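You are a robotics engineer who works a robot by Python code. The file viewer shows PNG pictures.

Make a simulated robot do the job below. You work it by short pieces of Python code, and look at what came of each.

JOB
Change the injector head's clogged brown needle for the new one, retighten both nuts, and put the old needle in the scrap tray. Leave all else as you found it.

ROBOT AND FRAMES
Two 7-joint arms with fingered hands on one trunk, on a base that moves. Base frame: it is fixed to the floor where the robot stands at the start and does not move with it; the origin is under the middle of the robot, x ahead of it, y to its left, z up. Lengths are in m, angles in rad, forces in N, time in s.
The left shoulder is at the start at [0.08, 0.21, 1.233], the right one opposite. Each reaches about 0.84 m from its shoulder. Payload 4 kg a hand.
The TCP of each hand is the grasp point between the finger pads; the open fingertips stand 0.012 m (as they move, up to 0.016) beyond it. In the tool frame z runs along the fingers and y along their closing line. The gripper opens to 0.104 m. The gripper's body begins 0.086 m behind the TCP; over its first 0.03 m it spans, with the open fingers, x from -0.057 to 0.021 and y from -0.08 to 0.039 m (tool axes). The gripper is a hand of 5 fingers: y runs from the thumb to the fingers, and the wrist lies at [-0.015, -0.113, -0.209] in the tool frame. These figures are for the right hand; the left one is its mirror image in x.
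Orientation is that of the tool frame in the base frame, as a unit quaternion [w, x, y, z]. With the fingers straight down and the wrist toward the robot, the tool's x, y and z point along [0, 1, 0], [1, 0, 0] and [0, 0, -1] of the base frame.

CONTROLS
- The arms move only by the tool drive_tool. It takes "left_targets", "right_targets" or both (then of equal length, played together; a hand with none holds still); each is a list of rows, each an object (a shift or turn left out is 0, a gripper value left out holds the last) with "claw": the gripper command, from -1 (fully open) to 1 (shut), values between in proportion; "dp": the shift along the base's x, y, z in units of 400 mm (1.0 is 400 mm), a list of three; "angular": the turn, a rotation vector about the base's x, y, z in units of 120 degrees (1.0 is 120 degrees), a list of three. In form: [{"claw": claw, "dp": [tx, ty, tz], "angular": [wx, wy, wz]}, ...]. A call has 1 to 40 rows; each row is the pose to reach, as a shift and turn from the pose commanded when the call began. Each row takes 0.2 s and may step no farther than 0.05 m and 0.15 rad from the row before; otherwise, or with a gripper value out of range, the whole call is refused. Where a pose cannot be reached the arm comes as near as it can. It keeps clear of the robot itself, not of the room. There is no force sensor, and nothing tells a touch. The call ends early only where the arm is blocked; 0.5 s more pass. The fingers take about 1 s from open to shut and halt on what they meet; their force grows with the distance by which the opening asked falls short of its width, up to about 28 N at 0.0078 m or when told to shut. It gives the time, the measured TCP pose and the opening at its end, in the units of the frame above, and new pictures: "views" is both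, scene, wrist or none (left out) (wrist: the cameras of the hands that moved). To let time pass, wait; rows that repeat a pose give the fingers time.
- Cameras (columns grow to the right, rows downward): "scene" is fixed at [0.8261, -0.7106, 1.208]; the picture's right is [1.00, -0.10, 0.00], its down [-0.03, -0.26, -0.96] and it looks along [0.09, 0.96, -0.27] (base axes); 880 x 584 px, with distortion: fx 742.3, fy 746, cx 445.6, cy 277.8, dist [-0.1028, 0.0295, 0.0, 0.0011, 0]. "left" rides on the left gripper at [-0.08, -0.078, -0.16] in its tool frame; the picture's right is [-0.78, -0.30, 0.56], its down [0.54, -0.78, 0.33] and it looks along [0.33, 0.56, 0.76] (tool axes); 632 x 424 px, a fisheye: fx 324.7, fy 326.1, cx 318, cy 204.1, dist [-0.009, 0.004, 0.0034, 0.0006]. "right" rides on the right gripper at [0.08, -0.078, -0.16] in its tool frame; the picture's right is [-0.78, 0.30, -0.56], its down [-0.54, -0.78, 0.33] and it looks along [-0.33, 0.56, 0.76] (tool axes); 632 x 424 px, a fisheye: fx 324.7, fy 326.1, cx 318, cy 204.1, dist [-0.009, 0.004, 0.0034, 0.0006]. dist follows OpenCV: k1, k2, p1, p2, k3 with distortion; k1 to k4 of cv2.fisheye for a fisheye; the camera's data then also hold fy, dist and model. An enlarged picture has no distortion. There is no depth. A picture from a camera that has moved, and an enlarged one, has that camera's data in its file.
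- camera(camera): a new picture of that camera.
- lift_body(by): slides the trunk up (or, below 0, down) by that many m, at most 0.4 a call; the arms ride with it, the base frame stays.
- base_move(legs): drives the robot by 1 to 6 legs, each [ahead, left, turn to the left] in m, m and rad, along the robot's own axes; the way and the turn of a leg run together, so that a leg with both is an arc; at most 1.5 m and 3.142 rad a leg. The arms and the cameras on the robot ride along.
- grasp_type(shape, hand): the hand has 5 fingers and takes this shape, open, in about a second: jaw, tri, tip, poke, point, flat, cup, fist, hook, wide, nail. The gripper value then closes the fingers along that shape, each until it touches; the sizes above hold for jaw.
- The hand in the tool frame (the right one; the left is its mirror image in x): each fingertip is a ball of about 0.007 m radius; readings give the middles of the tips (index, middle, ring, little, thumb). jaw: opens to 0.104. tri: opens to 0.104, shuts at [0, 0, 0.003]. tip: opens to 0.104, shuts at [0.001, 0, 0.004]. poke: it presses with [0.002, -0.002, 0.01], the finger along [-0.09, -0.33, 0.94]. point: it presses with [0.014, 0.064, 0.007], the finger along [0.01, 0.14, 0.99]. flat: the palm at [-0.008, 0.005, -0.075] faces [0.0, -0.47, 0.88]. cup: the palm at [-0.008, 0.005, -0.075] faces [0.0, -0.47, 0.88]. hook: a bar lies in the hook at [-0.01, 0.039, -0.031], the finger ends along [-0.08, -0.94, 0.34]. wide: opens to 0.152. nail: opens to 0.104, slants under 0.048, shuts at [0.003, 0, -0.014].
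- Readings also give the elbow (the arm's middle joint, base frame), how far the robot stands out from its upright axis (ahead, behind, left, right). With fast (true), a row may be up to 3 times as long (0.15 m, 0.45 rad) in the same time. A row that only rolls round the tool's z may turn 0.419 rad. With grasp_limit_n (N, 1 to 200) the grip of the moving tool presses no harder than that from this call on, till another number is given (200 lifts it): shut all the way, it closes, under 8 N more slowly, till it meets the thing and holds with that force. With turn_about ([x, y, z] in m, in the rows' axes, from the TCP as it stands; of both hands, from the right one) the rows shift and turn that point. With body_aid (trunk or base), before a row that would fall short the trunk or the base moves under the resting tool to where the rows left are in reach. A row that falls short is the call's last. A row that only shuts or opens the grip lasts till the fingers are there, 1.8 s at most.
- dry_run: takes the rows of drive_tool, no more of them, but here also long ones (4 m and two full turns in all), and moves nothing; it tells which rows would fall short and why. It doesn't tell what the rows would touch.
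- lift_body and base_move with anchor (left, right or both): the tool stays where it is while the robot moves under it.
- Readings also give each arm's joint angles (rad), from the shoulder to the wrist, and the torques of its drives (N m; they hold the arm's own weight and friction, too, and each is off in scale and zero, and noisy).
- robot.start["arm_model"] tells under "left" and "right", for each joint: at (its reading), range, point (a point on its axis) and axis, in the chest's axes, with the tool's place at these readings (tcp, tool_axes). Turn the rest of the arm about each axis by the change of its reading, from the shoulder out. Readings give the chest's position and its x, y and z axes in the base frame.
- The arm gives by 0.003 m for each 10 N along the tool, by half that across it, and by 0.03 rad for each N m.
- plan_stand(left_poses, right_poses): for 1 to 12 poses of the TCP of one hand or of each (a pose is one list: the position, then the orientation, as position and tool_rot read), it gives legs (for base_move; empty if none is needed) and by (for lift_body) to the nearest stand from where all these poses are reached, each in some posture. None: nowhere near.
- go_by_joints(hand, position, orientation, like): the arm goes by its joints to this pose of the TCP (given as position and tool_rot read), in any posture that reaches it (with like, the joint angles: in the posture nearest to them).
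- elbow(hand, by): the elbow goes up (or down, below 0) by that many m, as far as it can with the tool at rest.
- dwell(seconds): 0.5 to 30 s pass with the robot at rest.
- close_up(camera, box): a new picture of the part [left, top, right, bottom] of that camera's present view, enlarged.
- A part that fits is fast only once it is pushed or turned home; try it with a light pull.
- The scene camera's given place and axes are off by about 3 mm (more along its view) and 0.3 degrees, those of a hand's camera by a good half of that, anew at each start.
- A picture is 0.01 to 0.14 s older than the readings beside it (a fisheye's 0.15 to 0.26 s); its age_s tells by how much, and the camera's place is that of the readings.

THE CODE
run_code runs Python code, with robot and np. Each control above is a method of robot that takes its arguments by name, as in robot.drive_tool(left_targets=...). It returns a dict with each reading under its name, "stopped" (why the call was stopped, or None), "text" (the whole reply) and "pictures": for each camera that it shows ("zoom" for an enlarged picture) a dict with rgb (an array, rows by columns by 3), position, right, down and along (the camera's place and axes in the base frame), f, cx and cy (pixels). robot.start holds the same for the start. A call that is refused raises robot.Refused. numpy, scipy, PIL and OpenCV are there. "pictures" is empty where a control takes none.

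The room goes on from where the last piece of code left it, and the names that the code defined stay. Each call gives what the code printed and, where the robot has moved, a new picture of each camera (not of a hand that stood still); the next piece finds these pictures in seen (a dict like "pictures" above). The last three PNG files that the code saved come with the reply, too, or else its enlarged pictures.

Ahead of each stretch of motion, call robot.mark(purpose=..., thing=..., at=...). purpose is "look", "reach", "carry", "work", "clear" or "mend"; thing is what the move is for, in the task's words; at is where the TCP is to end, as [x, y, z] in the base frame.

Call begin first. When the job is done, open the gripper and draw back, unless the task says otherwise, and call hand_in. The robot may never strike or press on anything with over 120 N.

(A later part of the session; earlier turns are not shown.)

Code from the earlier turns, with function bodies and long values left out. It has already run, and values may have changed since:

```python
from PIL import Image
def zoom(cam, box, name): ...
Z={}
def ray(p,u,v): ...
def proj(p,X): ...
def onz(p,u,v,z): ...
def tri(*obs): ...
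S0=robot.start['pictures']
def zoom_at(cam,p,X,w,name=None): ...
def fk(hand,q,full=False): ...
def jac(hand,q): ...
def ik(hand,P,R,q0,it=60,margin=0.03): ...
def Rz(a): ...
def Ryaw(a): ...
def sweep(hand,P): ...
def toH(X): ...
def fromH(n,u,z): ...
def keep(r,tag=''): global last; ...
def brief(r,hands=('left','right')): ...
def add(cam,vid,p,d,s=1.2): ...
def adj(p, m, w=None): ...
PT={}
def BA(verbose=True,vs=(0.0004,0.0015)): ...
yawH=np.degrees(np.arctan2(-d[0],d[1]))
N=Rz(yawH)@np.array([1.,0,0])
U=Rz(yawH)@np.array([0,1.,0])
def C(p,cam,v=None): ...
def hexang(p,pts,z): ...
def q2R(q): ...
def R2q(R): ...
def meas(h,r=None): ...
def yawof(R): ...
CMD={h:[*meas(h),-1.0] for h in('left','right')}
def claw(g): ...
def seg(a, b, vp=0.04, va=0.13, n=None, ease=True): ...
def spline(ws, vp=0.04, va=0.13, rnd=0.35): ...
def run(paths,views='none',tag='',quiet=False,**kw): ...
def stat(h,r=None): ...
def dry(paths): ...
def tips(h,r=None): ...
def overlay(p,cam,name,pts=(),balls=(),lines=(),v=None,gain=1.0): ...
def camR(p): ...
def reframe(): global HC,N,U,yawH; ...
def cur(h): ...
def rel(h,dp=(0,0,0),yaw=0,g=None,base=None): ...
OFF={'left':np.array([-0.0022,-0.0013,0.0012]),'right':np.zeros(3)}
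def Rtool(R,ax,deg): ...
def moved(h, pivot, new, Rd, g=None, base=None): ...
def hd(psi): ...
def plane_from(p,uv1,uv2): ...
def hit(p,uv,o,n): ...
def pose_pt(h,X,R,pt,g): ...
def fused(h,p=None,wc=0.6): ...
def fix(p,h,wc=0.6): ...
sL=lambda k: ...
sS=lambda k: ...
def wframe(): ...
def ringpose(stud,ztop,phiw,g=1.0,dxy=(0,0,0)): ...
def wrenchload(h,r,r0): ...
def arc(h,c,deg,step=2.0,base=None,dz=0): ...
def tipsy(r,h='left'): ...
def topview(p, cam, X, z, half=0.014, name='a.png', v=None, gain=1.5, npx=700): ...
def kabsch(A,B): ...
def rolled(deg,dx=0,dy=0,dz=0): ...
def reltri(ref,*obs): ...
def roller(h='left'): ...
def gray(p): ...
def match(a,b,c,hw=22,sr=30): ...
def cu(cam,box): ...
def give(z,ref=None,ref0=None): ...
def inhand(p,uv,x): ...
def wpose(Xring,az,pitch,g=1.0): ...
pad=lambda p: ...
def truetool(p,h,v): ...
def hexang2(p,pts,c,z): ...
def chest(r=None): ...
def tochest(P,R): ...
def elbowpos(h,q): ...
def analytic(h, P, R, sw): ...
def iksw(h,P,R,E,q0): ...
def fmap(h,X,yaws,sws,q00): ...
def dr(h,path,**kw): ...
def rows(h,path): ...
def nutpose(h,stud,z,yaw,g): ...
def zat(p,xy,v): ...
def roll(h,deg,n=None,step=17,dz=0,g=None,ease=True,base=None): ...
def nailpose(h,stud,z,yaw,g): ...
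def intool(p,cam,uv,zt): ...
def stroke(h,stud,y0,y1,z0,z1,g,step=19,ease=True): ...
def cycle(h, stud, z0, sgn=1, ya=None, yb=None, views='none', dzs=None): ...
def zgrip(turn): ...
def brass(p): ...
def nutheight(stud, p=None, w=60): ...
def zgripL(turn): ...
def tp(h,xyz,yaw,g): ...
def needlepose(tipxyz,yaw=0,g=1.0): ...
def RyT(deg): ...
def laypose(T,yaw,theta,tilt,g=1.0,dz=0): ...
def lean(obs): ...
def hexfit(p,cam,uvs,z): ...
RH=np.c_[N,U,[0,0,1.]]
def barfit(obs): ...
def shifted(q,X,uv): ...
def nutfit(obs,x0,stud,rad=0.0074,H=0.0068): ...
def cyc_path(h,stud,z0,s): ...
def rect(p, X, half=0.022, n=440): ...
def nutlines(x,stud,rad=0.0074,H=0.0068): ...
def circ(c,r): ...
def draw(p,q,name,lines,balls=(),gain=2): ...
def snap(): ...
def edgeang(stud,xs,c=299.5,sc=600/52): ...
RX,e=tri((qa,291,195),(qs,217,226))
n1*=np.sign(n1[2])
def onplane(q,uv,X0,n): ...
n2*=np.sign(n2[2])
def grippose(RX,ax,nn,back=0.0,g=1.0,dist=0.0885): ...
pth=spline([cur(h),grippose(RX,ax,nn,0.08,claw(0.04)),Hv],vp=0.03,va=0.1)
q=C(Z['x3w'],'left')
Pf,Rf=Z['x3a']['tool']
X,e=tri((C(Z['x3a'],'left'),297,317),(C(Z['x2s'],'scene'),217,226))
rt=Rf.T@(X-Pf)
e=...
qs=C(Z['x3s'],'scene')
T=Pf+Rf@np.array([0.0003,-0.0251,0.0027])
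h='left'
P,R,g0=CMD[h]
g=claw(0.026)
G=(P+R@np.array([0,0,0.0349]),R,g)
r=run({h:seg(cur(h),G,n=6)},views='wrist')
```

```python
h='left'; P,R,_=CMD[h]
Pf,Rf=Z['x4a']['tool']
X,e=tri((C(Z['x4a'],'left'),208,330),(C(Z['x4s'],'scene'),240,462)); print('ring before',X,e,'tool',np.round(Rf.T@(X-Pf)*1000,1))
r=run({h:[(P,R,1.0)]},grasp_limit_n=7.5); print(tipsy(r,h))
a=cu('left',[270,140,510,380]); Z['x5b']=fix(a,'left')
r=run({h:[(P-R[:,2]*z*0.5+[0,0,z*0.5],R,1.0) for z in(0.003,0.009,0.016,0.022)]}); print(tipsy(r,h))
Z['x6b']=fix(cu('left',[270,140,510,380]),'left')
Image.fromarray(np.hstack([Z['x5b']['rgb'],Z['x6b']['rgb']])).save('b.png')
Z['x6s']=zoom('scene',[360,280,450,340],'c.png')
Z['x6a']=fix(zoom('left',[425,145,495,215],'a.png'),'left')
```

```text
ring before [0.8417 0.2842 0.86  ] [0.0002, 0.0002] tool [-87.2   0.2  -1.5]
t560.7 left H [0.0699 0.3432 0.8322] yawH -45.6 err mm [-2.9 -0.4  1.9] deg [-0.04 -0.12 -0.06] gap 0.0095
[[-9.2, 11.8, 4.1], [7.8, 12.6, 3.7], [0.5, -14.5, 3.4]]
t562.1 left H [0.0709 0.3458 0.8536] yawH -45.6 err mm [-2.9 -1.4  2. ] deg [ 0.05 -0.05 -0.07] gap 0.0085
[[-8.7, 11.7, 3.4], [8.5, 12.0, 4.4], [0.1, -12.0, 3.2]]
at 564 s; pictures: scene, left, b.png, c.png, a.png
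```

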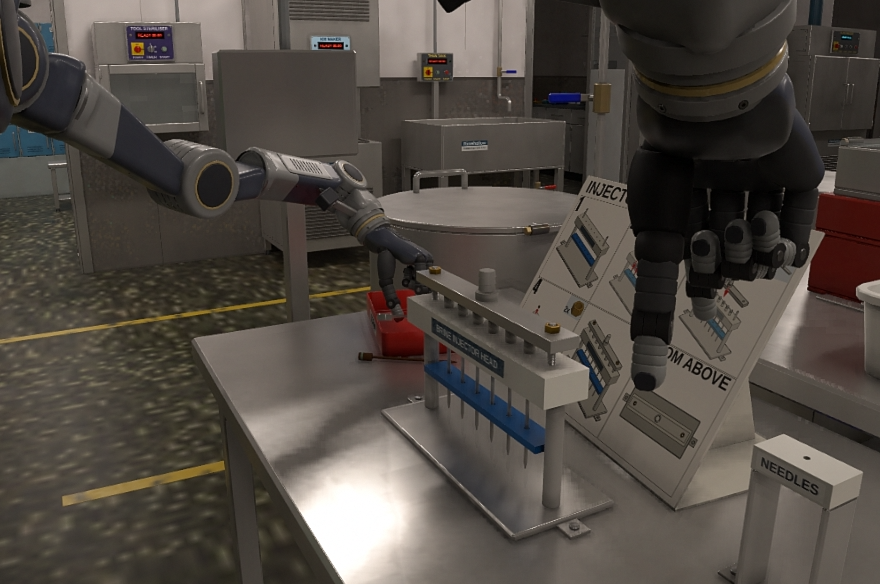

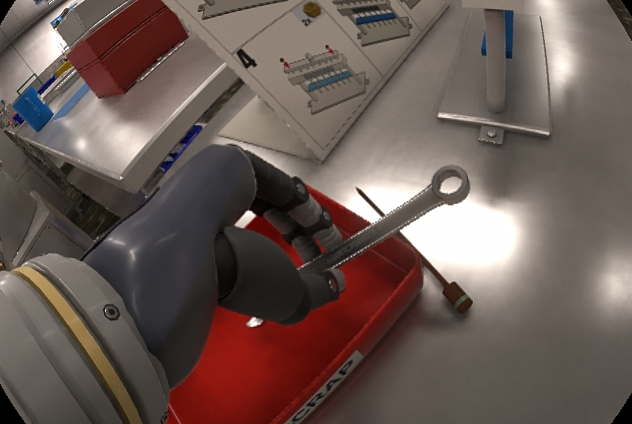

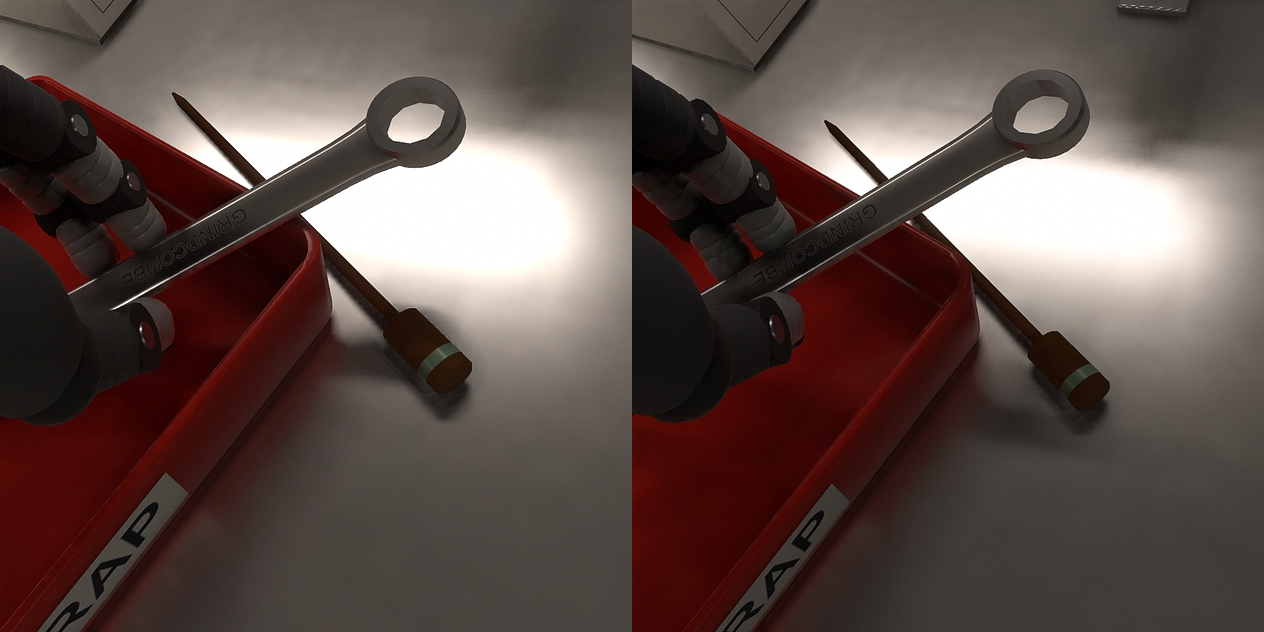

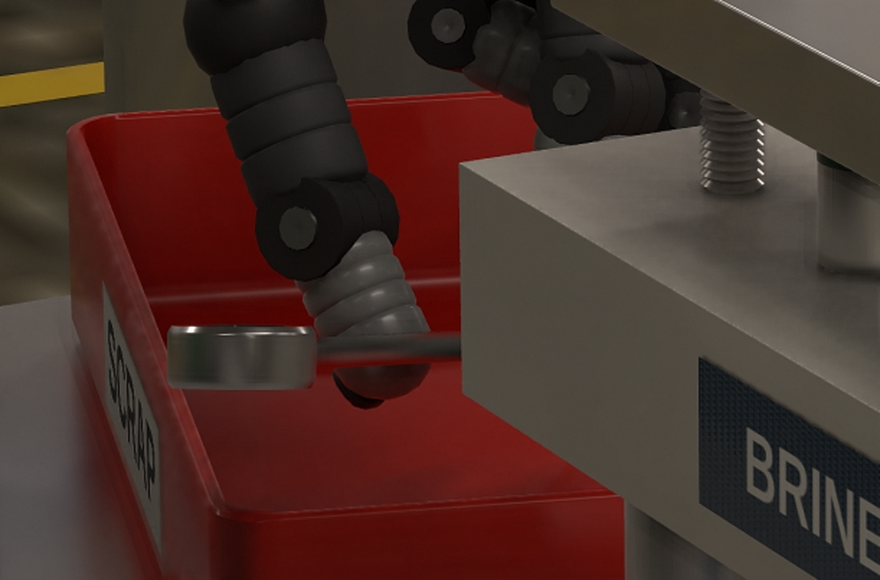

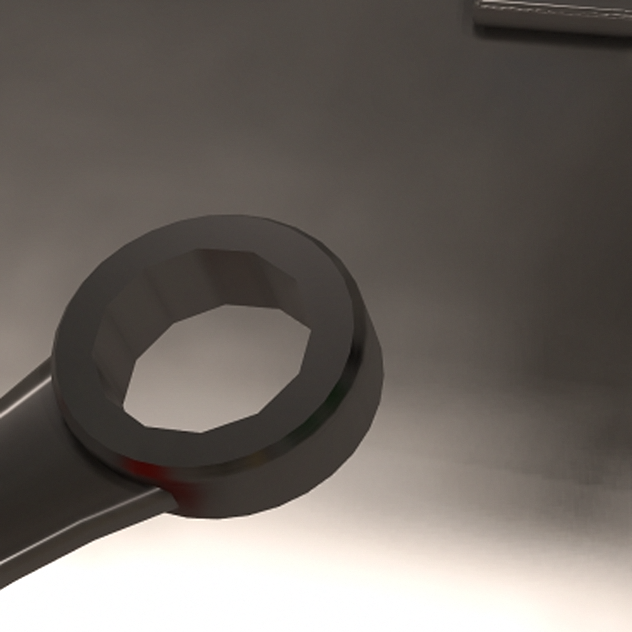

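```python
h='left'; Pf,Rf=Z['x6a']['tool']
X,e=tri((C(Z['x6a'],'left'),202,340),(C(Z['x6s'],'scene'),241,327)); rt=Rf.T@(X-Pf); print('ring tool',np.round(rt*1000,1),e)
RING_T=rt.copy(); WX=np.array([-0.0875,rt[1]+0.0004,rt[2]+0.0012]); WX/=np.linalg.norm(WX); print(WX)
a=ringpose(PT['sL'],0.9905,41.5); b=ringpose(PT['sR'],0.9905,74.5)
w1=ringpose(fromH(0.0,0.26,1),0.985,-25); w2=ringpose(fromH(0.0,0.17,1),1.022,15); w3=ringpose(PT['sL'],1.017,40); w4=ringpose(PT['sL'],1.003,41.5)
pth=spline([cur(h),w1,w2,w3,w4],vp=0.025,va=0.1,rnd=0.6)
way=pth[2::3]+[w4,a]+arc(h,PT['sL'],-70,step=18,base=a)+[ringpose(PT['sL'],1.03,-20),ringpose(fromH(-0.03,0,1),1.04,55),ringpose(PT['sR'],1.02,74.5),b]+arc(h,PT['sR'],-44,step=15,base=b)
t=robot.dry_run(left_targets=rows(h,way))['text']; print(len(pth),len(way),t)
print(np.round([np.r_[toH(p[0]+OFF[h]),toH(p[0]+OFF[h]+p[1]@RING_T)] for p in pth],3))
if t.startswith('every'):
    robot.mark(purpose='carry',thing='wrench (to the left nut)',at=[float(v) for v in w4[0]+OFF[h]])
    r=run({h:pth},views='wrist'); print(tipsy(r,h),r['left_joint angles'])
    Z['x7a']=fix(zoom('left',[425,145,495,215],'a.png'),'left')
    Z['x7s']=zoom_at('scene',S0['scene'],PT['sL']+[0,0,0.004],60,'b.png')
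```

```text
ring tool [-86.6   0.7   0.5] [0.0001, 0.0001]
[-0.9997  0.0126  0.019 ]
20 19 every row is in reach
left fingertips at the last pose, as now bent (base frame): [[0.933, -0.034, 0.986], [0.919, -0.024, 0.985], [0.895, -0.027, 1.055], [0.885, -0.019, 1.06], [0.912, -0.048, 0.986]]
[[ 0.07   0.346  0.858  0.01   0.289  0.883]
 [ 0.066  0.345  0.872  0.008  0.285  0.895]
 [ 0.06   0.344  0.895  0.006  0.279  0.914]
 [ 0.054  0.342  0.919  0.004  0.273  0.933]
 [ 0.048  0.341  0.943  0.002  0.268  0.953]
 [ 0.041  0.339  0.966  0.001  0.262  0.971]
 [ 0.034  0.333  0.982 -0.     0.253  0.984]
 [ 0.026  0.323  0.991 -0.001  0.24   0.992]
 [ 0.018  0.311  0.996 -0.001  0.226  0.997]
 [ 0.009  0.298  1.001 -0.001  0.212  1.002]
 [ 0.001  0.287  1.006 -0.     0.2    1.007]
 [-0.007  0.275  1.012 -0.     0.189  1.013]
 [-0.016  0.263  1.017  0.     0.177  1.018]
 [-0.024  0.249  1.019  0.     0.166  1.02 ]
 [-0.032  0.233  1.019  0.001  0.153  1.021]
 [-0.039  0.217  1.018  0.001  0.14   1.019]
 [-0.047  0.201  1.017  0.001  0.128  1.018]
 [-0.053  0.188  1.012  0.     0.119  1.013]
 [-0.056  0.181  1.006  0.     0.115  1.007]
 [-0.057  0.18   1.002 -0.     0.115  1.003]]
t571.0 left H [-0.058   0.1802  1.0032] yawH 40.6 err mm [-3.3 -1.4  2.6] deg [ 0.1  -0.11 -0.15] gap 0.009
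[[-8.8, 11.1, 2.8], [8.9, 10.9, 3.7], [0.6, -13.4, 2.3]] [-0.365, 0.553, 0.101, 1.944, -0.635, -1.995, 0.585]
at 572 s; pictures: scene, left, a.png, b.png
```

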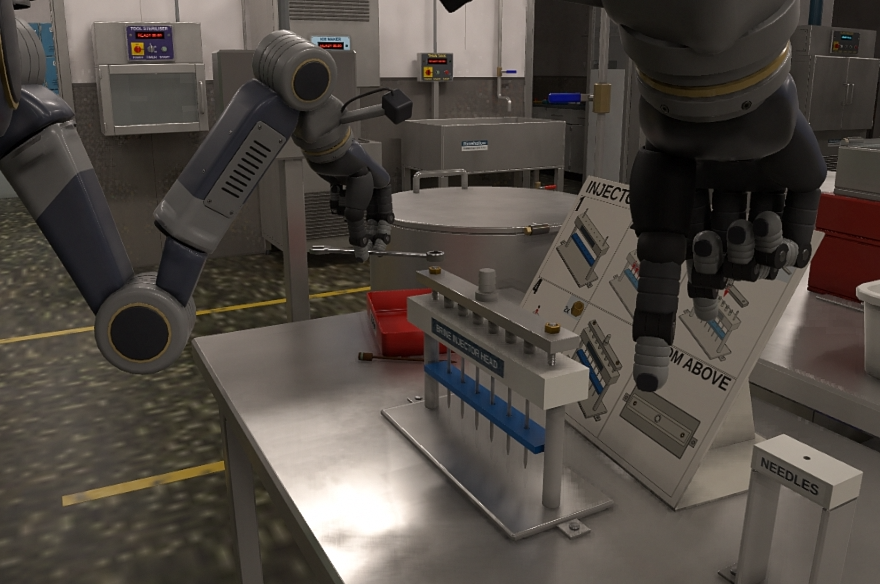

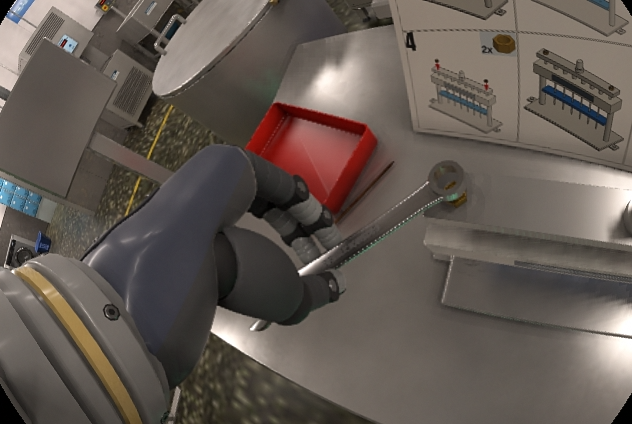

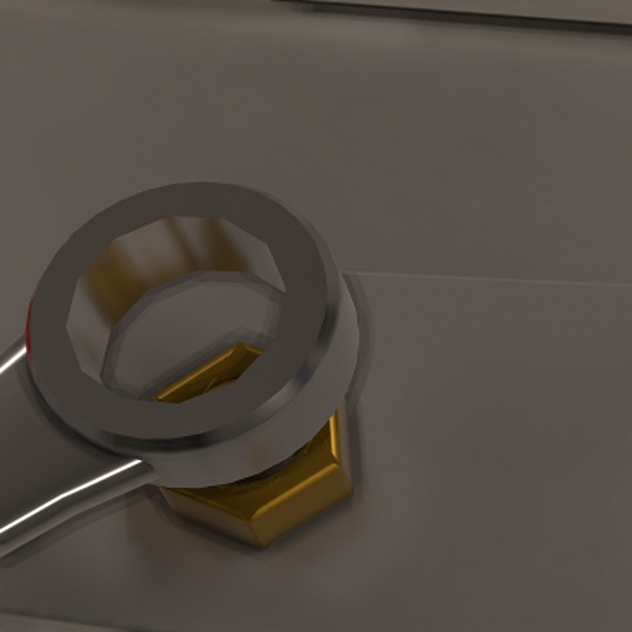

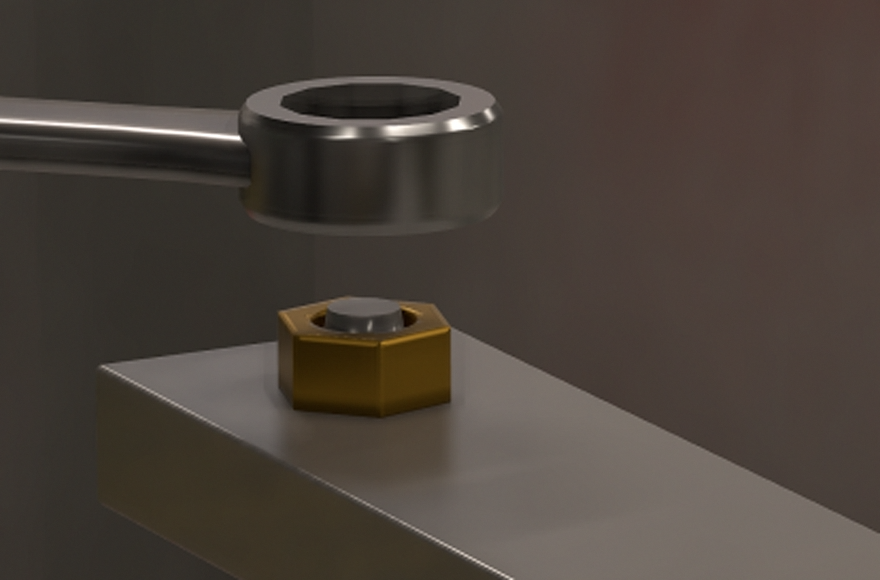

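```python
def ringvsnut(pl,ps,stud,nut_l,nut_s,ring_l,ring_s,verts,corners):
    NTp=stud-[0,0,0.0012]
    ql=shifted(C(pl,'left'),NTp,nut_l); qs=shifted(C(ps,'scene'),NTp,nut_s)
    X,e=tri((ql,*ring_l),(qs,*ring_s))
    V=np.array([onz(ql,u,v,X[2]) for u,v in verts])-X; a12=np.degrees(np.angle(np.exp(12j*np.arctan2(V@U,V@N)).mean()))/12
    K=np.array([onz(ql,u,v,NTp[2]) for u,v in corners])-NTp; a6=np.degrees(np.angle(np.exp(6j*np.arctan2(K@U,K@N)).mean()))/6
    tw=(a12-a6+15)%30-15
    print('ring top - stud (n,u) mm',np.round((RH.T@(X-stud))[:2]*1000,1),'z',round(X[2],4),e,'ring %.1f nut %.1f twist %.1f'%(a12,a6,tw),'r',np.round(np.linalg.norm(V,axis=1).mean()*1000,2))
    return X,tw
X,tw=ringvsnut(Z['x7a'],Z['x7s'],PT['sL'],(247,430),(364,319),(177,310),(370,101),[(165,217),(220,218),(267,247),(287,293),(181,403),(121,399),(80,372),(66,328),(80,277),(115,238)],[(243,343),(336,458),(252,519),(156,397)])
h='left'
tgt=np.r_[PT['sL'][:2],0.9975]
a=moved(h,X,tgt,Rz(-tw))
r=run({h:seg(cur(h),a,n=3)},views='wrist'); print(tipsy(r,h))
Z['x8a']=fix(zoom('left',[425,145,495,215],'a.png'),'left')
Z['x8s']=zoom_at('scene',S0['scene'],PT['sL']+[0,0,0.004],60,'b.png')
```

```text
ring top - stud (n,u) mm [1.9 1.9] z 1.0052 [0.0002, 0.0002] ring 13.9 nut 13.7 twist 0.2 r 7.52
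t574.5 left H [-0.0599  0.1773  0.9951] yawH 40.6 err mm [-3.  -2.6  2.2] deg [ 0.21 -0.13  0.07] gap 0.009
[[-8.8, 11.1, 2.8], [8.9, 10.9, 3.7], [0.6, -13.4, 2.3]]
at 575 s; pictures: scene, left, a.png, b.png
```

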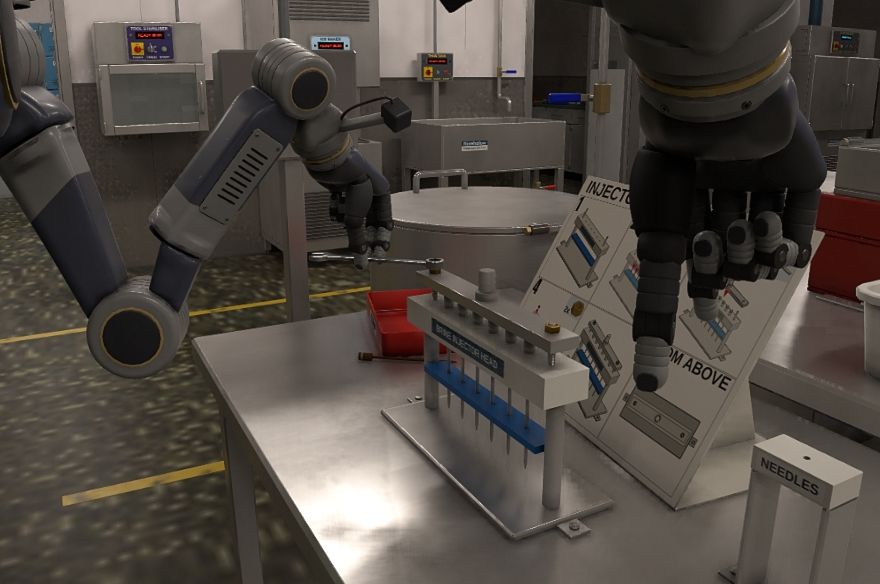

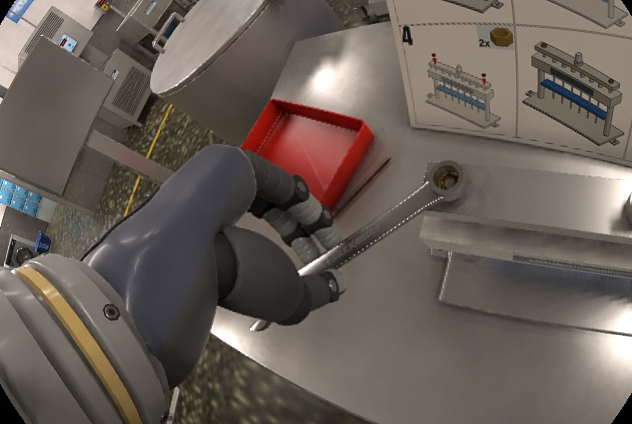

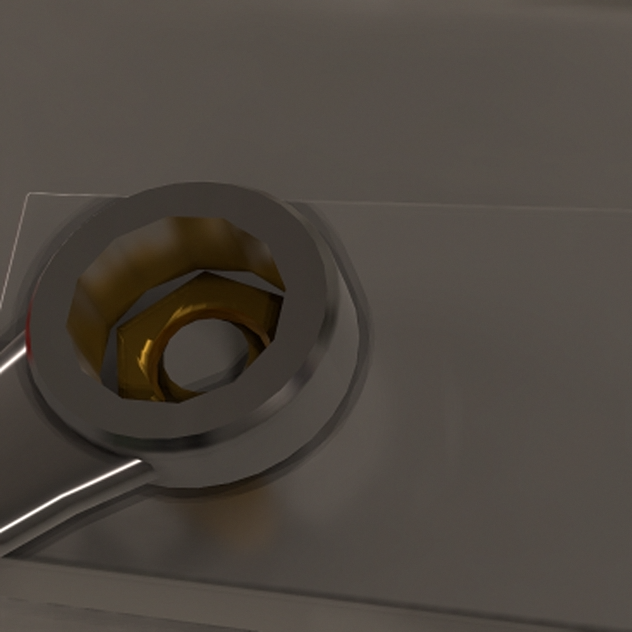

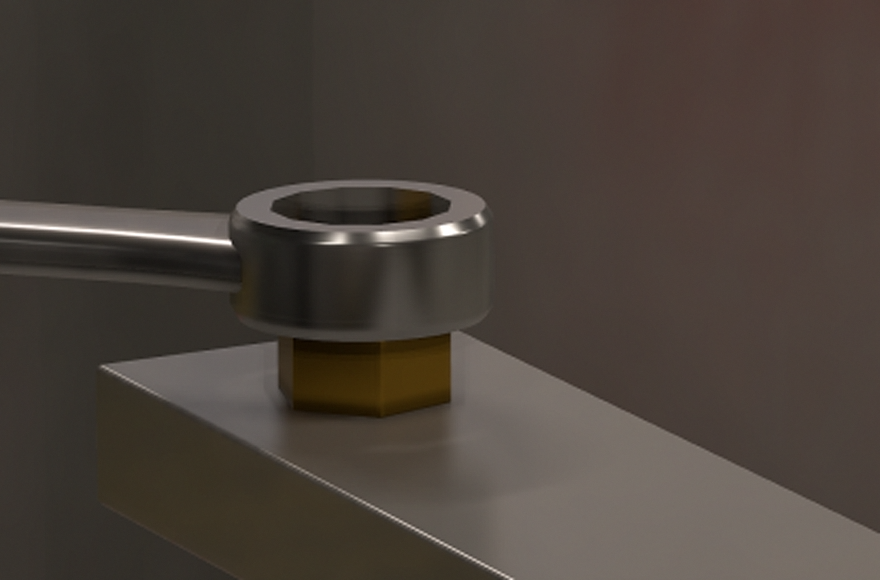

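```python
h='left'; d=np.array([0.00025,0,0])
r=run({h:[rel(h,d+[0,0,-z]) for z in(0.001,0.0025,0.0045,0.006)]},views='wrist'); print(tipsy(r,h),r['left_joint torques']); r0=r
Z['x9a']=fix(zoom('left',[425,145,495,215],'a.png'),'left')
Z['x9s']=zoom_at('scene',S0['scene'],PT['sL']+[0,0,0.004],60,'b.png')
```

```text
t578.4 left H [-0.059   0.1795  0.9886] yawH 40.6 err mm [-3.3 -0.2  1.7] deg [ 0.08 -0.22  0.07] gap 0.0072
[[-7.6, 11.2, 3.8], [8.9, 10.9, 3.7], [0.7, -13.1, 3.7]] [-0.17, 7.9, -0.02, 3.79, -0.5, 0.81, -0.09]
at 579 s; pictures: scene, left, a.png, b.png
```

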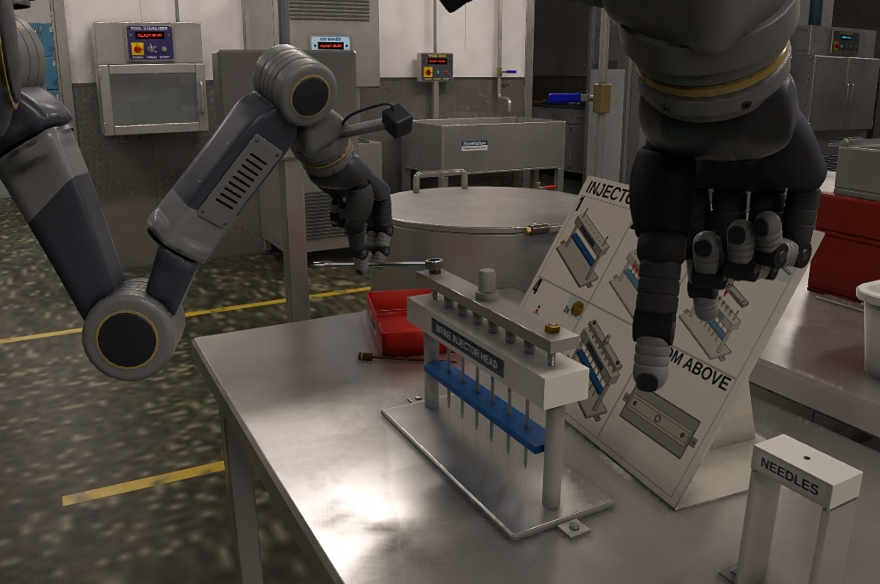

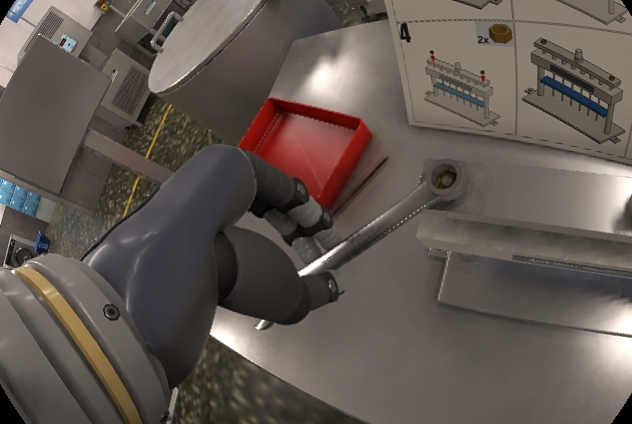

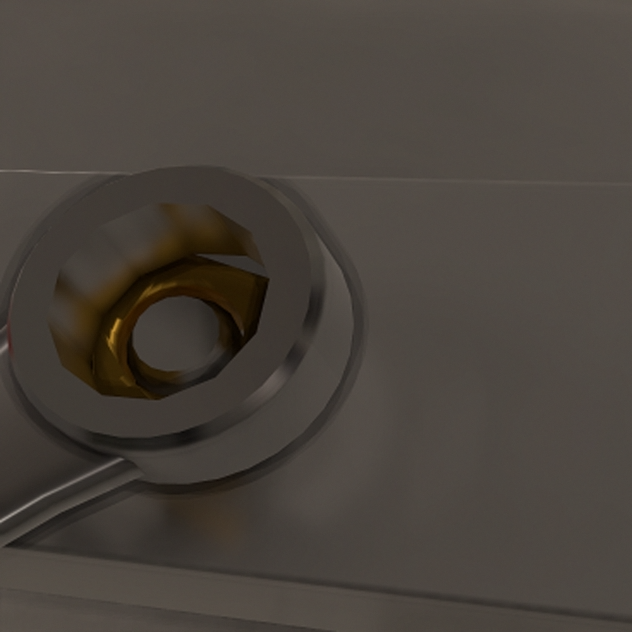

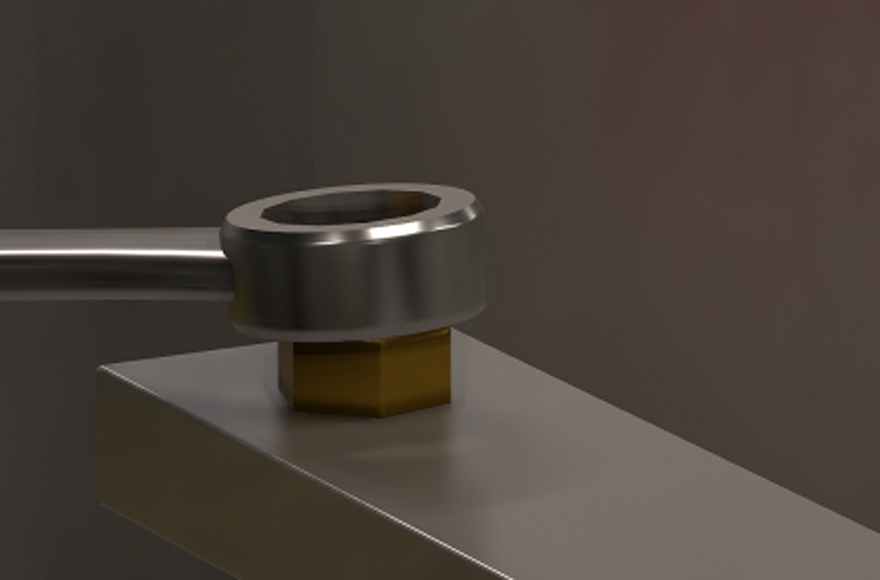

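```python
h='left'
ql=shifted(C(Z['x9a'],'left'),PT['sL'],(176,333)); qs=shifted(C(Z['x9s'],'scene'),PT['sL']-[0,0,0.0012],(364,319))
X,e=tri((ql,159,302),(qs,351,207)); print(np.round(RH.T@(X-PT['sL'])*1000,1),e)
ql8=shifted(C(Z['x8a'],'left'),PT['sL'],(205,354))
X8,e=tri((ql8,177,310),(qs,361,206)); print('before',np.round(RH.T@(X8-PT['sL'])*1000,1),e)
V=np.array([onz(ql,u,v,X[2]) for u,v in[(161,203),(208,205),(250,232),(268,278),(160,399),(99,395),(62,368),(48,320),(60,267),(103,226)]])-X
print('ring angle',np.degrees(np.angle(np.exp(12j*np.arctan2(V@U,V@N)).mean()))/12)
Pf,Rf=Z['x9a']['tool']; print('ring in tool',np.round(inhand(Z['x9a'],(159,302),-0.0866)*1000,1))
```

```text
[-1.5 -0.9  8.6] [0.0001, 0.0001]
before [-0.1  0.2  8.3] [0.0, 0.0]
ring angle 13.137260206820136
ring in tool [-86.6  16.8  23.1]
at 579 s; pictures: none, as the robot has not moved
```

```python
h='left'; d=0.0012*N+0.0012*U
r=run({h:[rel(h,d*0.5+[0,0,0.0015]),rel(h,d+[0,0,0.0015]),rel(h,d+[0,0,0.0])]},views='wrist'); print(tipsy(r,h),r['left_joint torques']); r0=r
Z['x10a']=fix(zoom('left',[425,145,495,215],'a.png'),'left')
Z['x10s']=zoom_at('scene',S0['scene'],PT['sL']+[0,0,0.004],60,'b.png')
Z['x10w']=zoom('scene',[300,225,460,331],'c.png')
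```

```text
t581.9 left H [-0.0583  0.1801  0.9888] yawH 40.6 err mm [-3.5 -1.   1.9] deg [ 0.08 -0.22  0.07] gap 0.0095
[[-7.6, 11.2, 3.8], [8.6, 10.3, 3.7], [-0.2, -13.1, 3.0]] [-0.57, 8.11, 0.03, 3.52, -0.66, 0.82, -0.04]
at 583 s; pictures: scene, a.png, b.png, c.png
```

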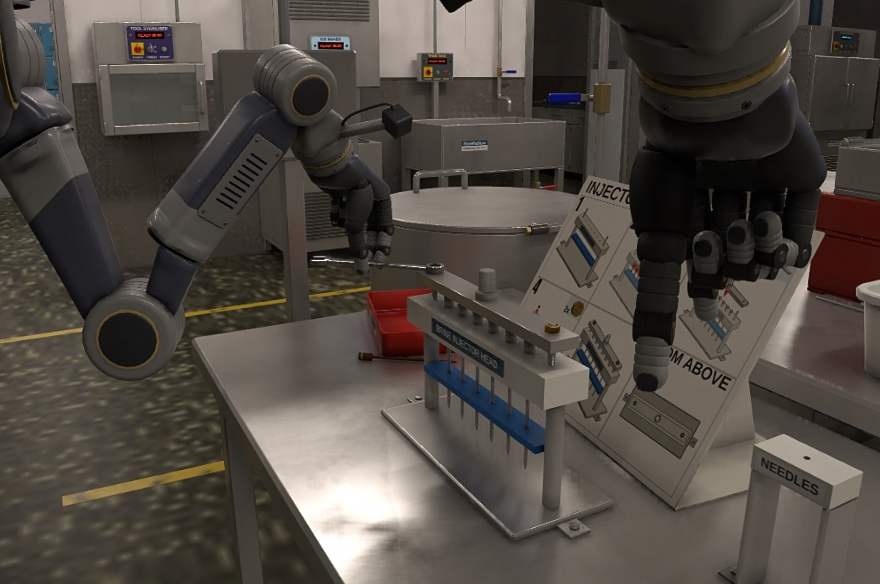

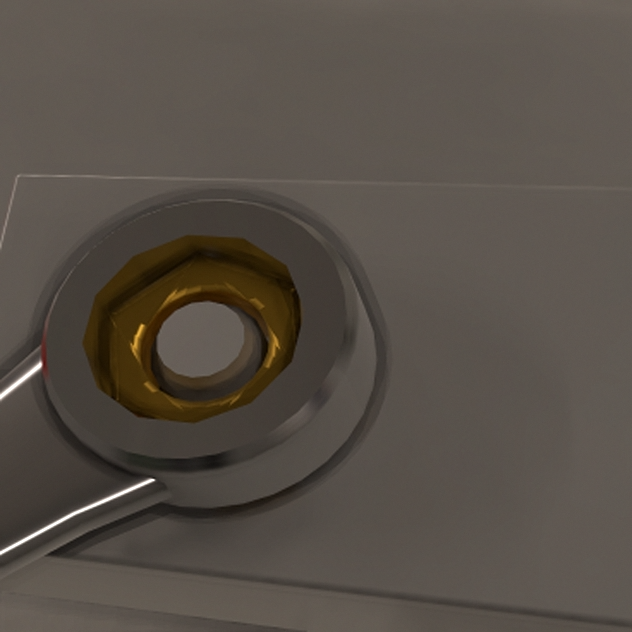

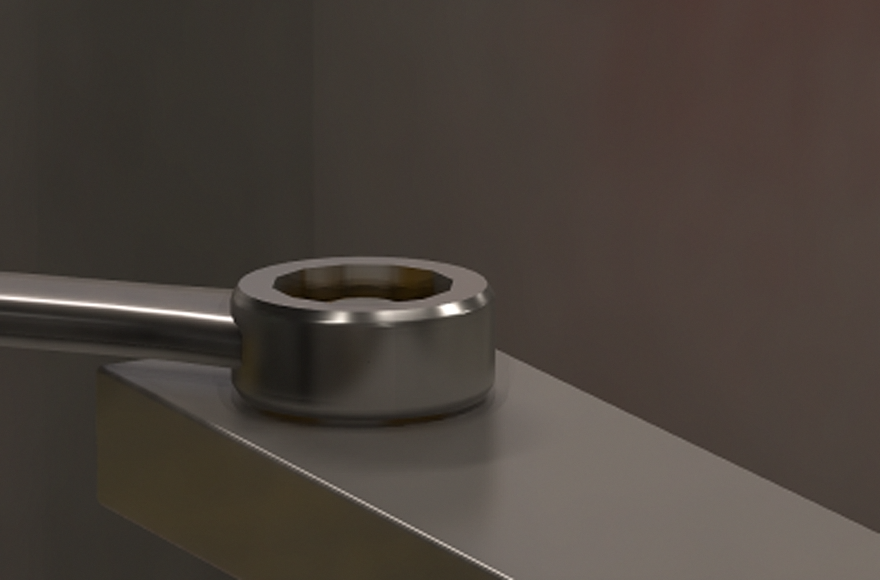

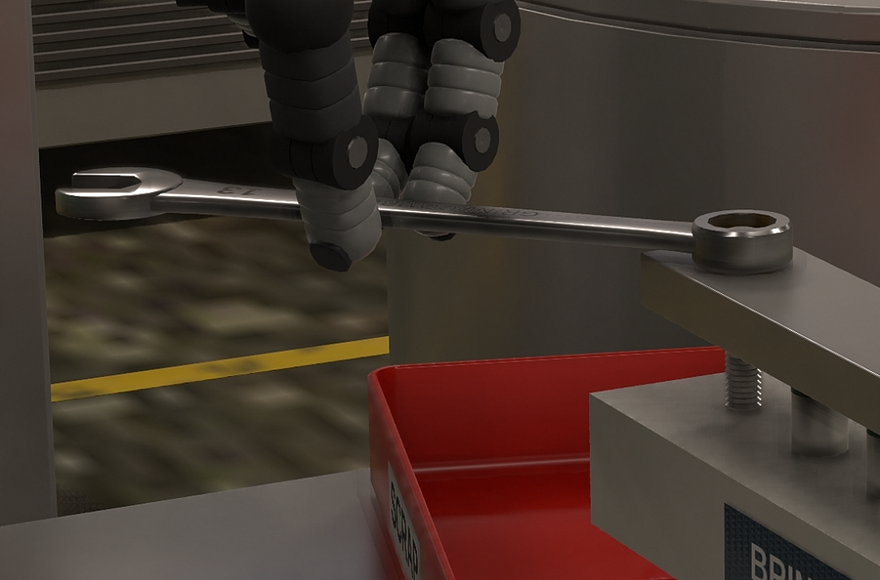

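```python
h='left'
robot.mark(purpose='work',thing='left clamp nut (tighten with the wrench)',at=[float(v) for v in arc(h,PT['sL'],-30,step=30)[-1][0]+OFF[h]])
def tighten(stud,r0,nsteps,step=3.0,lim=3.5):
    out=[]
    for k in range(nsteps):
        r=run({h:arc(h,stud,-step,step=step/2)},quiet=True); Fh=wrenchload(h,r,r0); P,R=meas(h,r); t=np.array(r['left_fingertips'])*1000
        er=R.T@(P-CMD[h][0]-OFF[h])*1000
        print('t%.1f yaw %.1f'%(r['time'],yawof(R)-yawH),'load',np.round(Fh,1),'tips y',t[[0,1,4],1].round(1),'z',t[[0,1,4],2].round(1),'err',er.round(1),'j7',r['left_joint torques'][6])
        out.append(cu('left',[280,140,500,360])['rgb'][::2,::2])
        if Fh[1]>lim or t[4,1]<-16: break
    return out
ims=tighten(PT['sL'],r0,4)
Image.fromarray(np.hstack(ims)).save('a.png')
Z['x11a']=fix(zoom('left',[425,145,495,215],'b.png'),'left')
Z['x11w']=zoom('scene',[300,225,460,331],'c.png')
```

```text
t583.9 yaw 37.6 load [-0.9  0.1 -0.6] tips y [ 10.3  11.4 -13.1] z [2.9 3.  3. ] err [ 1.3 -0.7  0.3] j7 -0.06
t584.8 yaw 34.7 load [-0.4  1.2 -0.1] tips y [ 10.3  10.  -14.7] z [2.9 2.8 2.4] err [ 1.2 -1.7 -0.2] j7 -0.02
t585.8 yaw 31.6 load [-0.1  1.8 -0.5] tips y [ 10.3  10.  -14.7] z [2.9 2.8 2.4] err [ 0.9 -1.4  1. ] j7 -0.06
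t586.8 yaw 28.7 load [-0.2  3.3  0.8] tips y [ 10.3  10.  -14.7] z [2.9 2.8 2.4] err [-0.  -1.5 -0.8] j7 -0.07
at 588 s; pictures: scene, left, a.png, b.png, c.png
```

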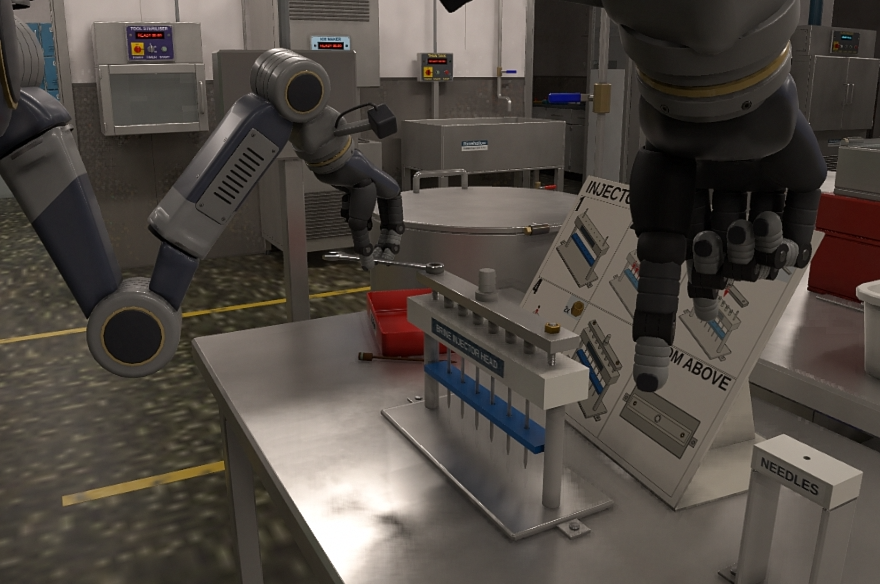

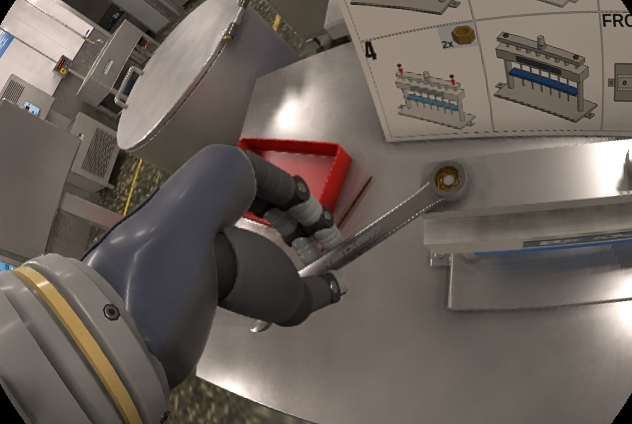

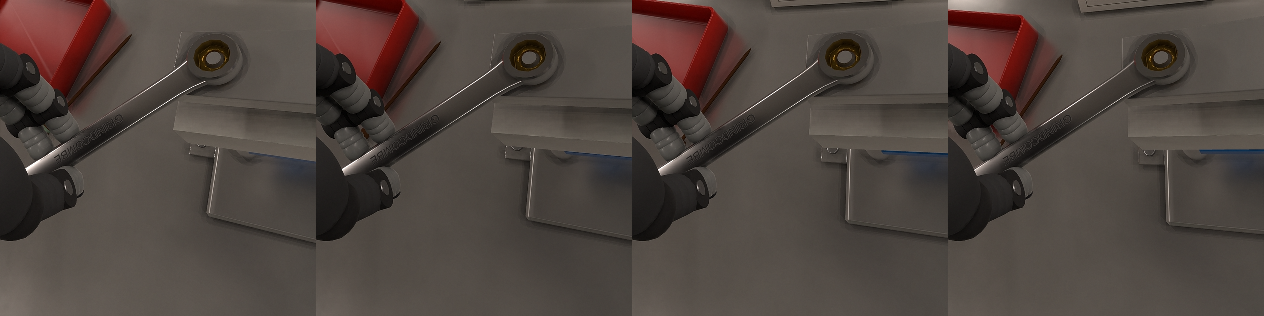

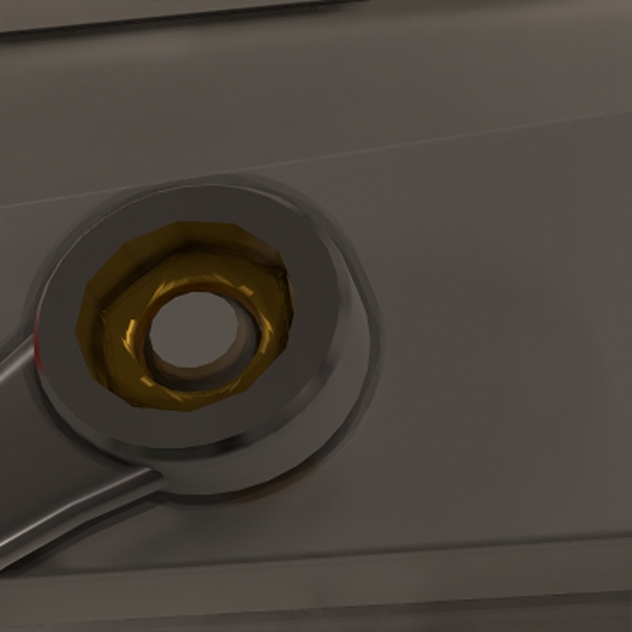

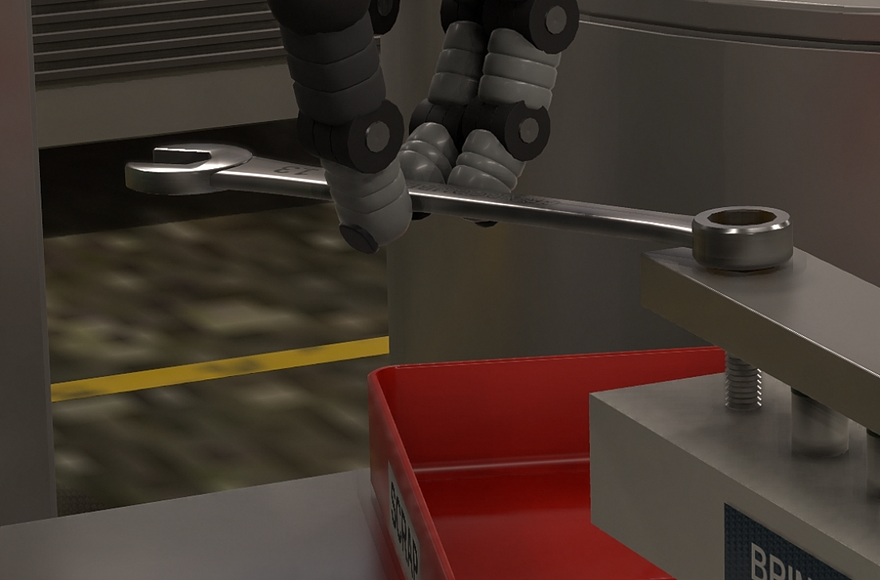

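```python
ims=tighten(PT['sL'],r0,4,lim=5.5)
Image.fromarray(np.hstack(ims)).save('a.png')
Z['x12a']=fix(zoom('left',[425,145,495,215],'b.png'),'left')
Z['x12w']=zoom('scene',[300,225,460,331],'c.png')
```

```text
t590.6 yaw 25.9 load [ 0.   2.2 -0. ] tips y [ 11.1   9.5 -14.1] z [4.  3.6 3.7] err [ 0.3 -1.9 -1.5] j7 -0.08
t591.4 yaw 22.6 load [-0.3  2.8  0.1] tips y [ 11.1   9.5 -14.1] z [4.  3.6 3.7] err [ 0.8 -1.8 -0. ] j7 -0.07
t592.3 yaw 19.4 load [-0.4  2.3 -0.8] tips y [ 11.1   9.5 -14.1] z [4.  3.6 3.7] err [-0.7 -2.5 -1.1] j7 -0.08
t593.2 yaw 16.5 load [-0.3  3.3 -0.5] tips y [ 10.6   9.5 -14.2] z [4.1 3.6 3.2] err [ 0.8 -1.5 -0.2] j7 -0.07
at 594 s; pictures: scene, left, a.png, b.png, c.png
```

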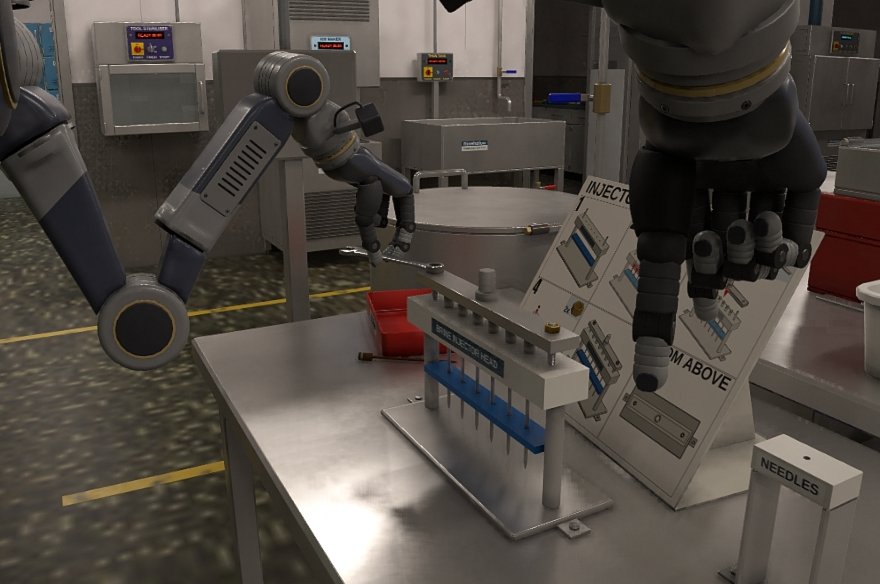

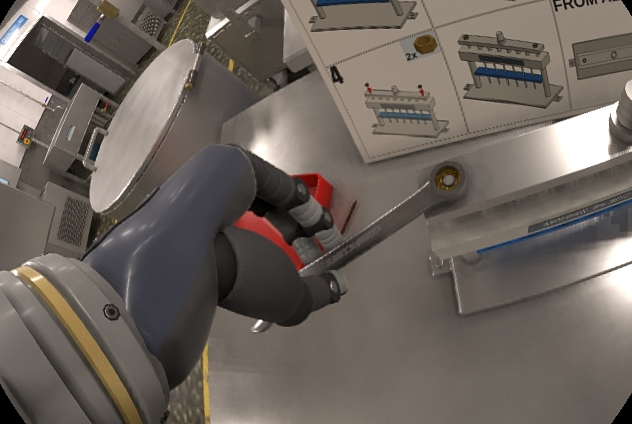

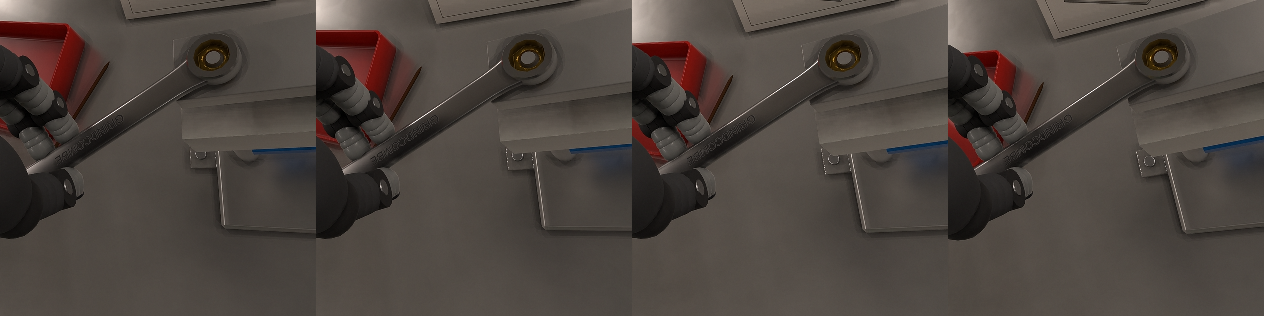

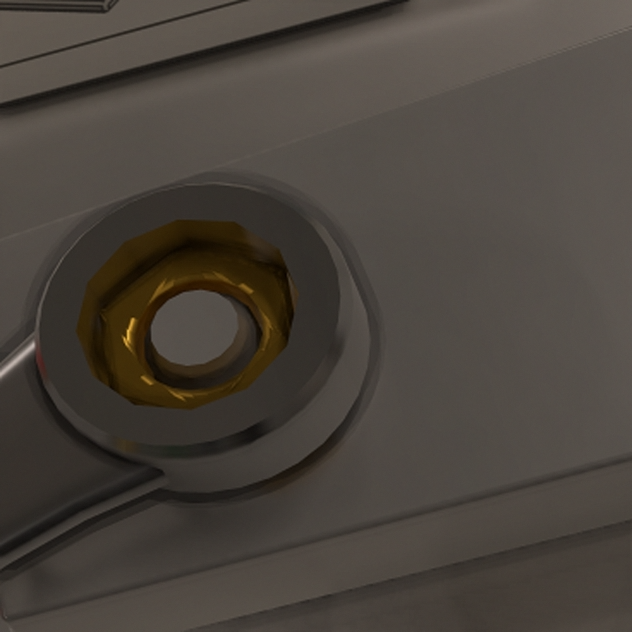

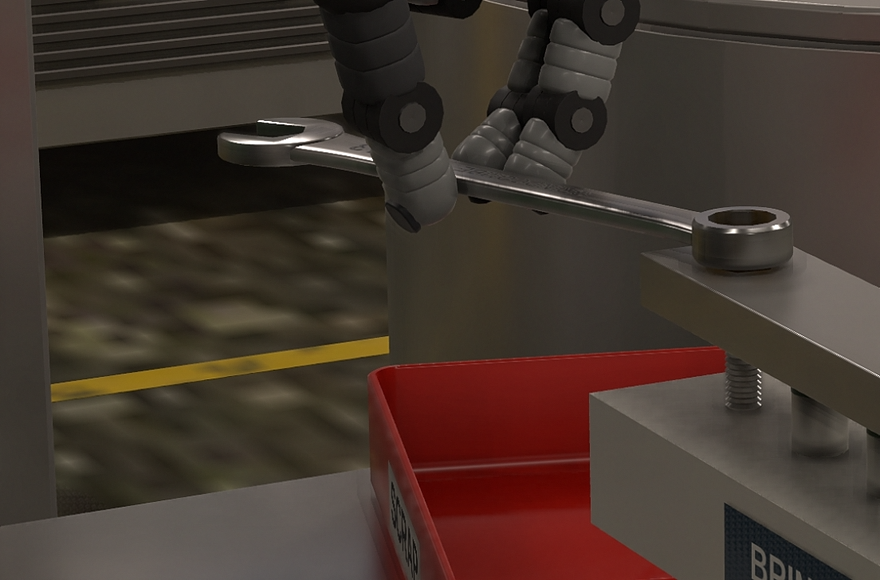

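```python
ims=tighten(PT['sL'],r0,6,step=4.0,lim=5.5)
Image.fromarray(np.hstack(ims[-4:])).save('a.png')
Z['x13a']=fix(zoom('left',[425,145,495,215],'b.png'),'left')
Z['x13w']=zoom('scene',[340,215,600,387],'c.png')
```

```text
t597.1 yaw 12.4 load [-0.9  2.5 -1.6] tips y [ 10.6   9.5 -14.2] z [4.1 3.6 3.2] err [-0.4 -3.4 -1.6] j7 -0.05
t597.9 yaw 8.6 load [-1.7  4.  -1. ] tips y [ 10.6   9.5 -14.2] z [4.1 3.6 3.2] err [ 0.1 -2.9 -1.6] j7 -0.04
t598.8 yaw 4.3 load [-0.3  3.8 -1.7] tips y [ 11.4  10.6 -14.2] z [3.3 2.7 3.2] err [ 0.2 -2.8 -0.6] j7 -0.09
t599.7 yaw 0.5 load [ 0.2  4.8 -1.8] tips y [ 11.4  10.6 -13.8] z [3.3 2.7 2.4] err [ 0.  -1.6 -1.7] j7 -0.11
t600.7 yaw -3.3 load [-0.2  4.7 -1.9] tips y [ 11.4  10.6 -13.8] z [3.3 2.7 2.4] err [-1.3 -3.7 -0.9] j7 -0.09
t601.6 yaw -7.4 load [-1.4  5.3 -2.7] tips y [ 11.5  10.6 -13.7] z [3.2 2.7 3. ] err [-0.3 -4.4 -0.9] j7 -0.05
at 603 s; pictures: scene, left, a.png, b.png, c.png
```

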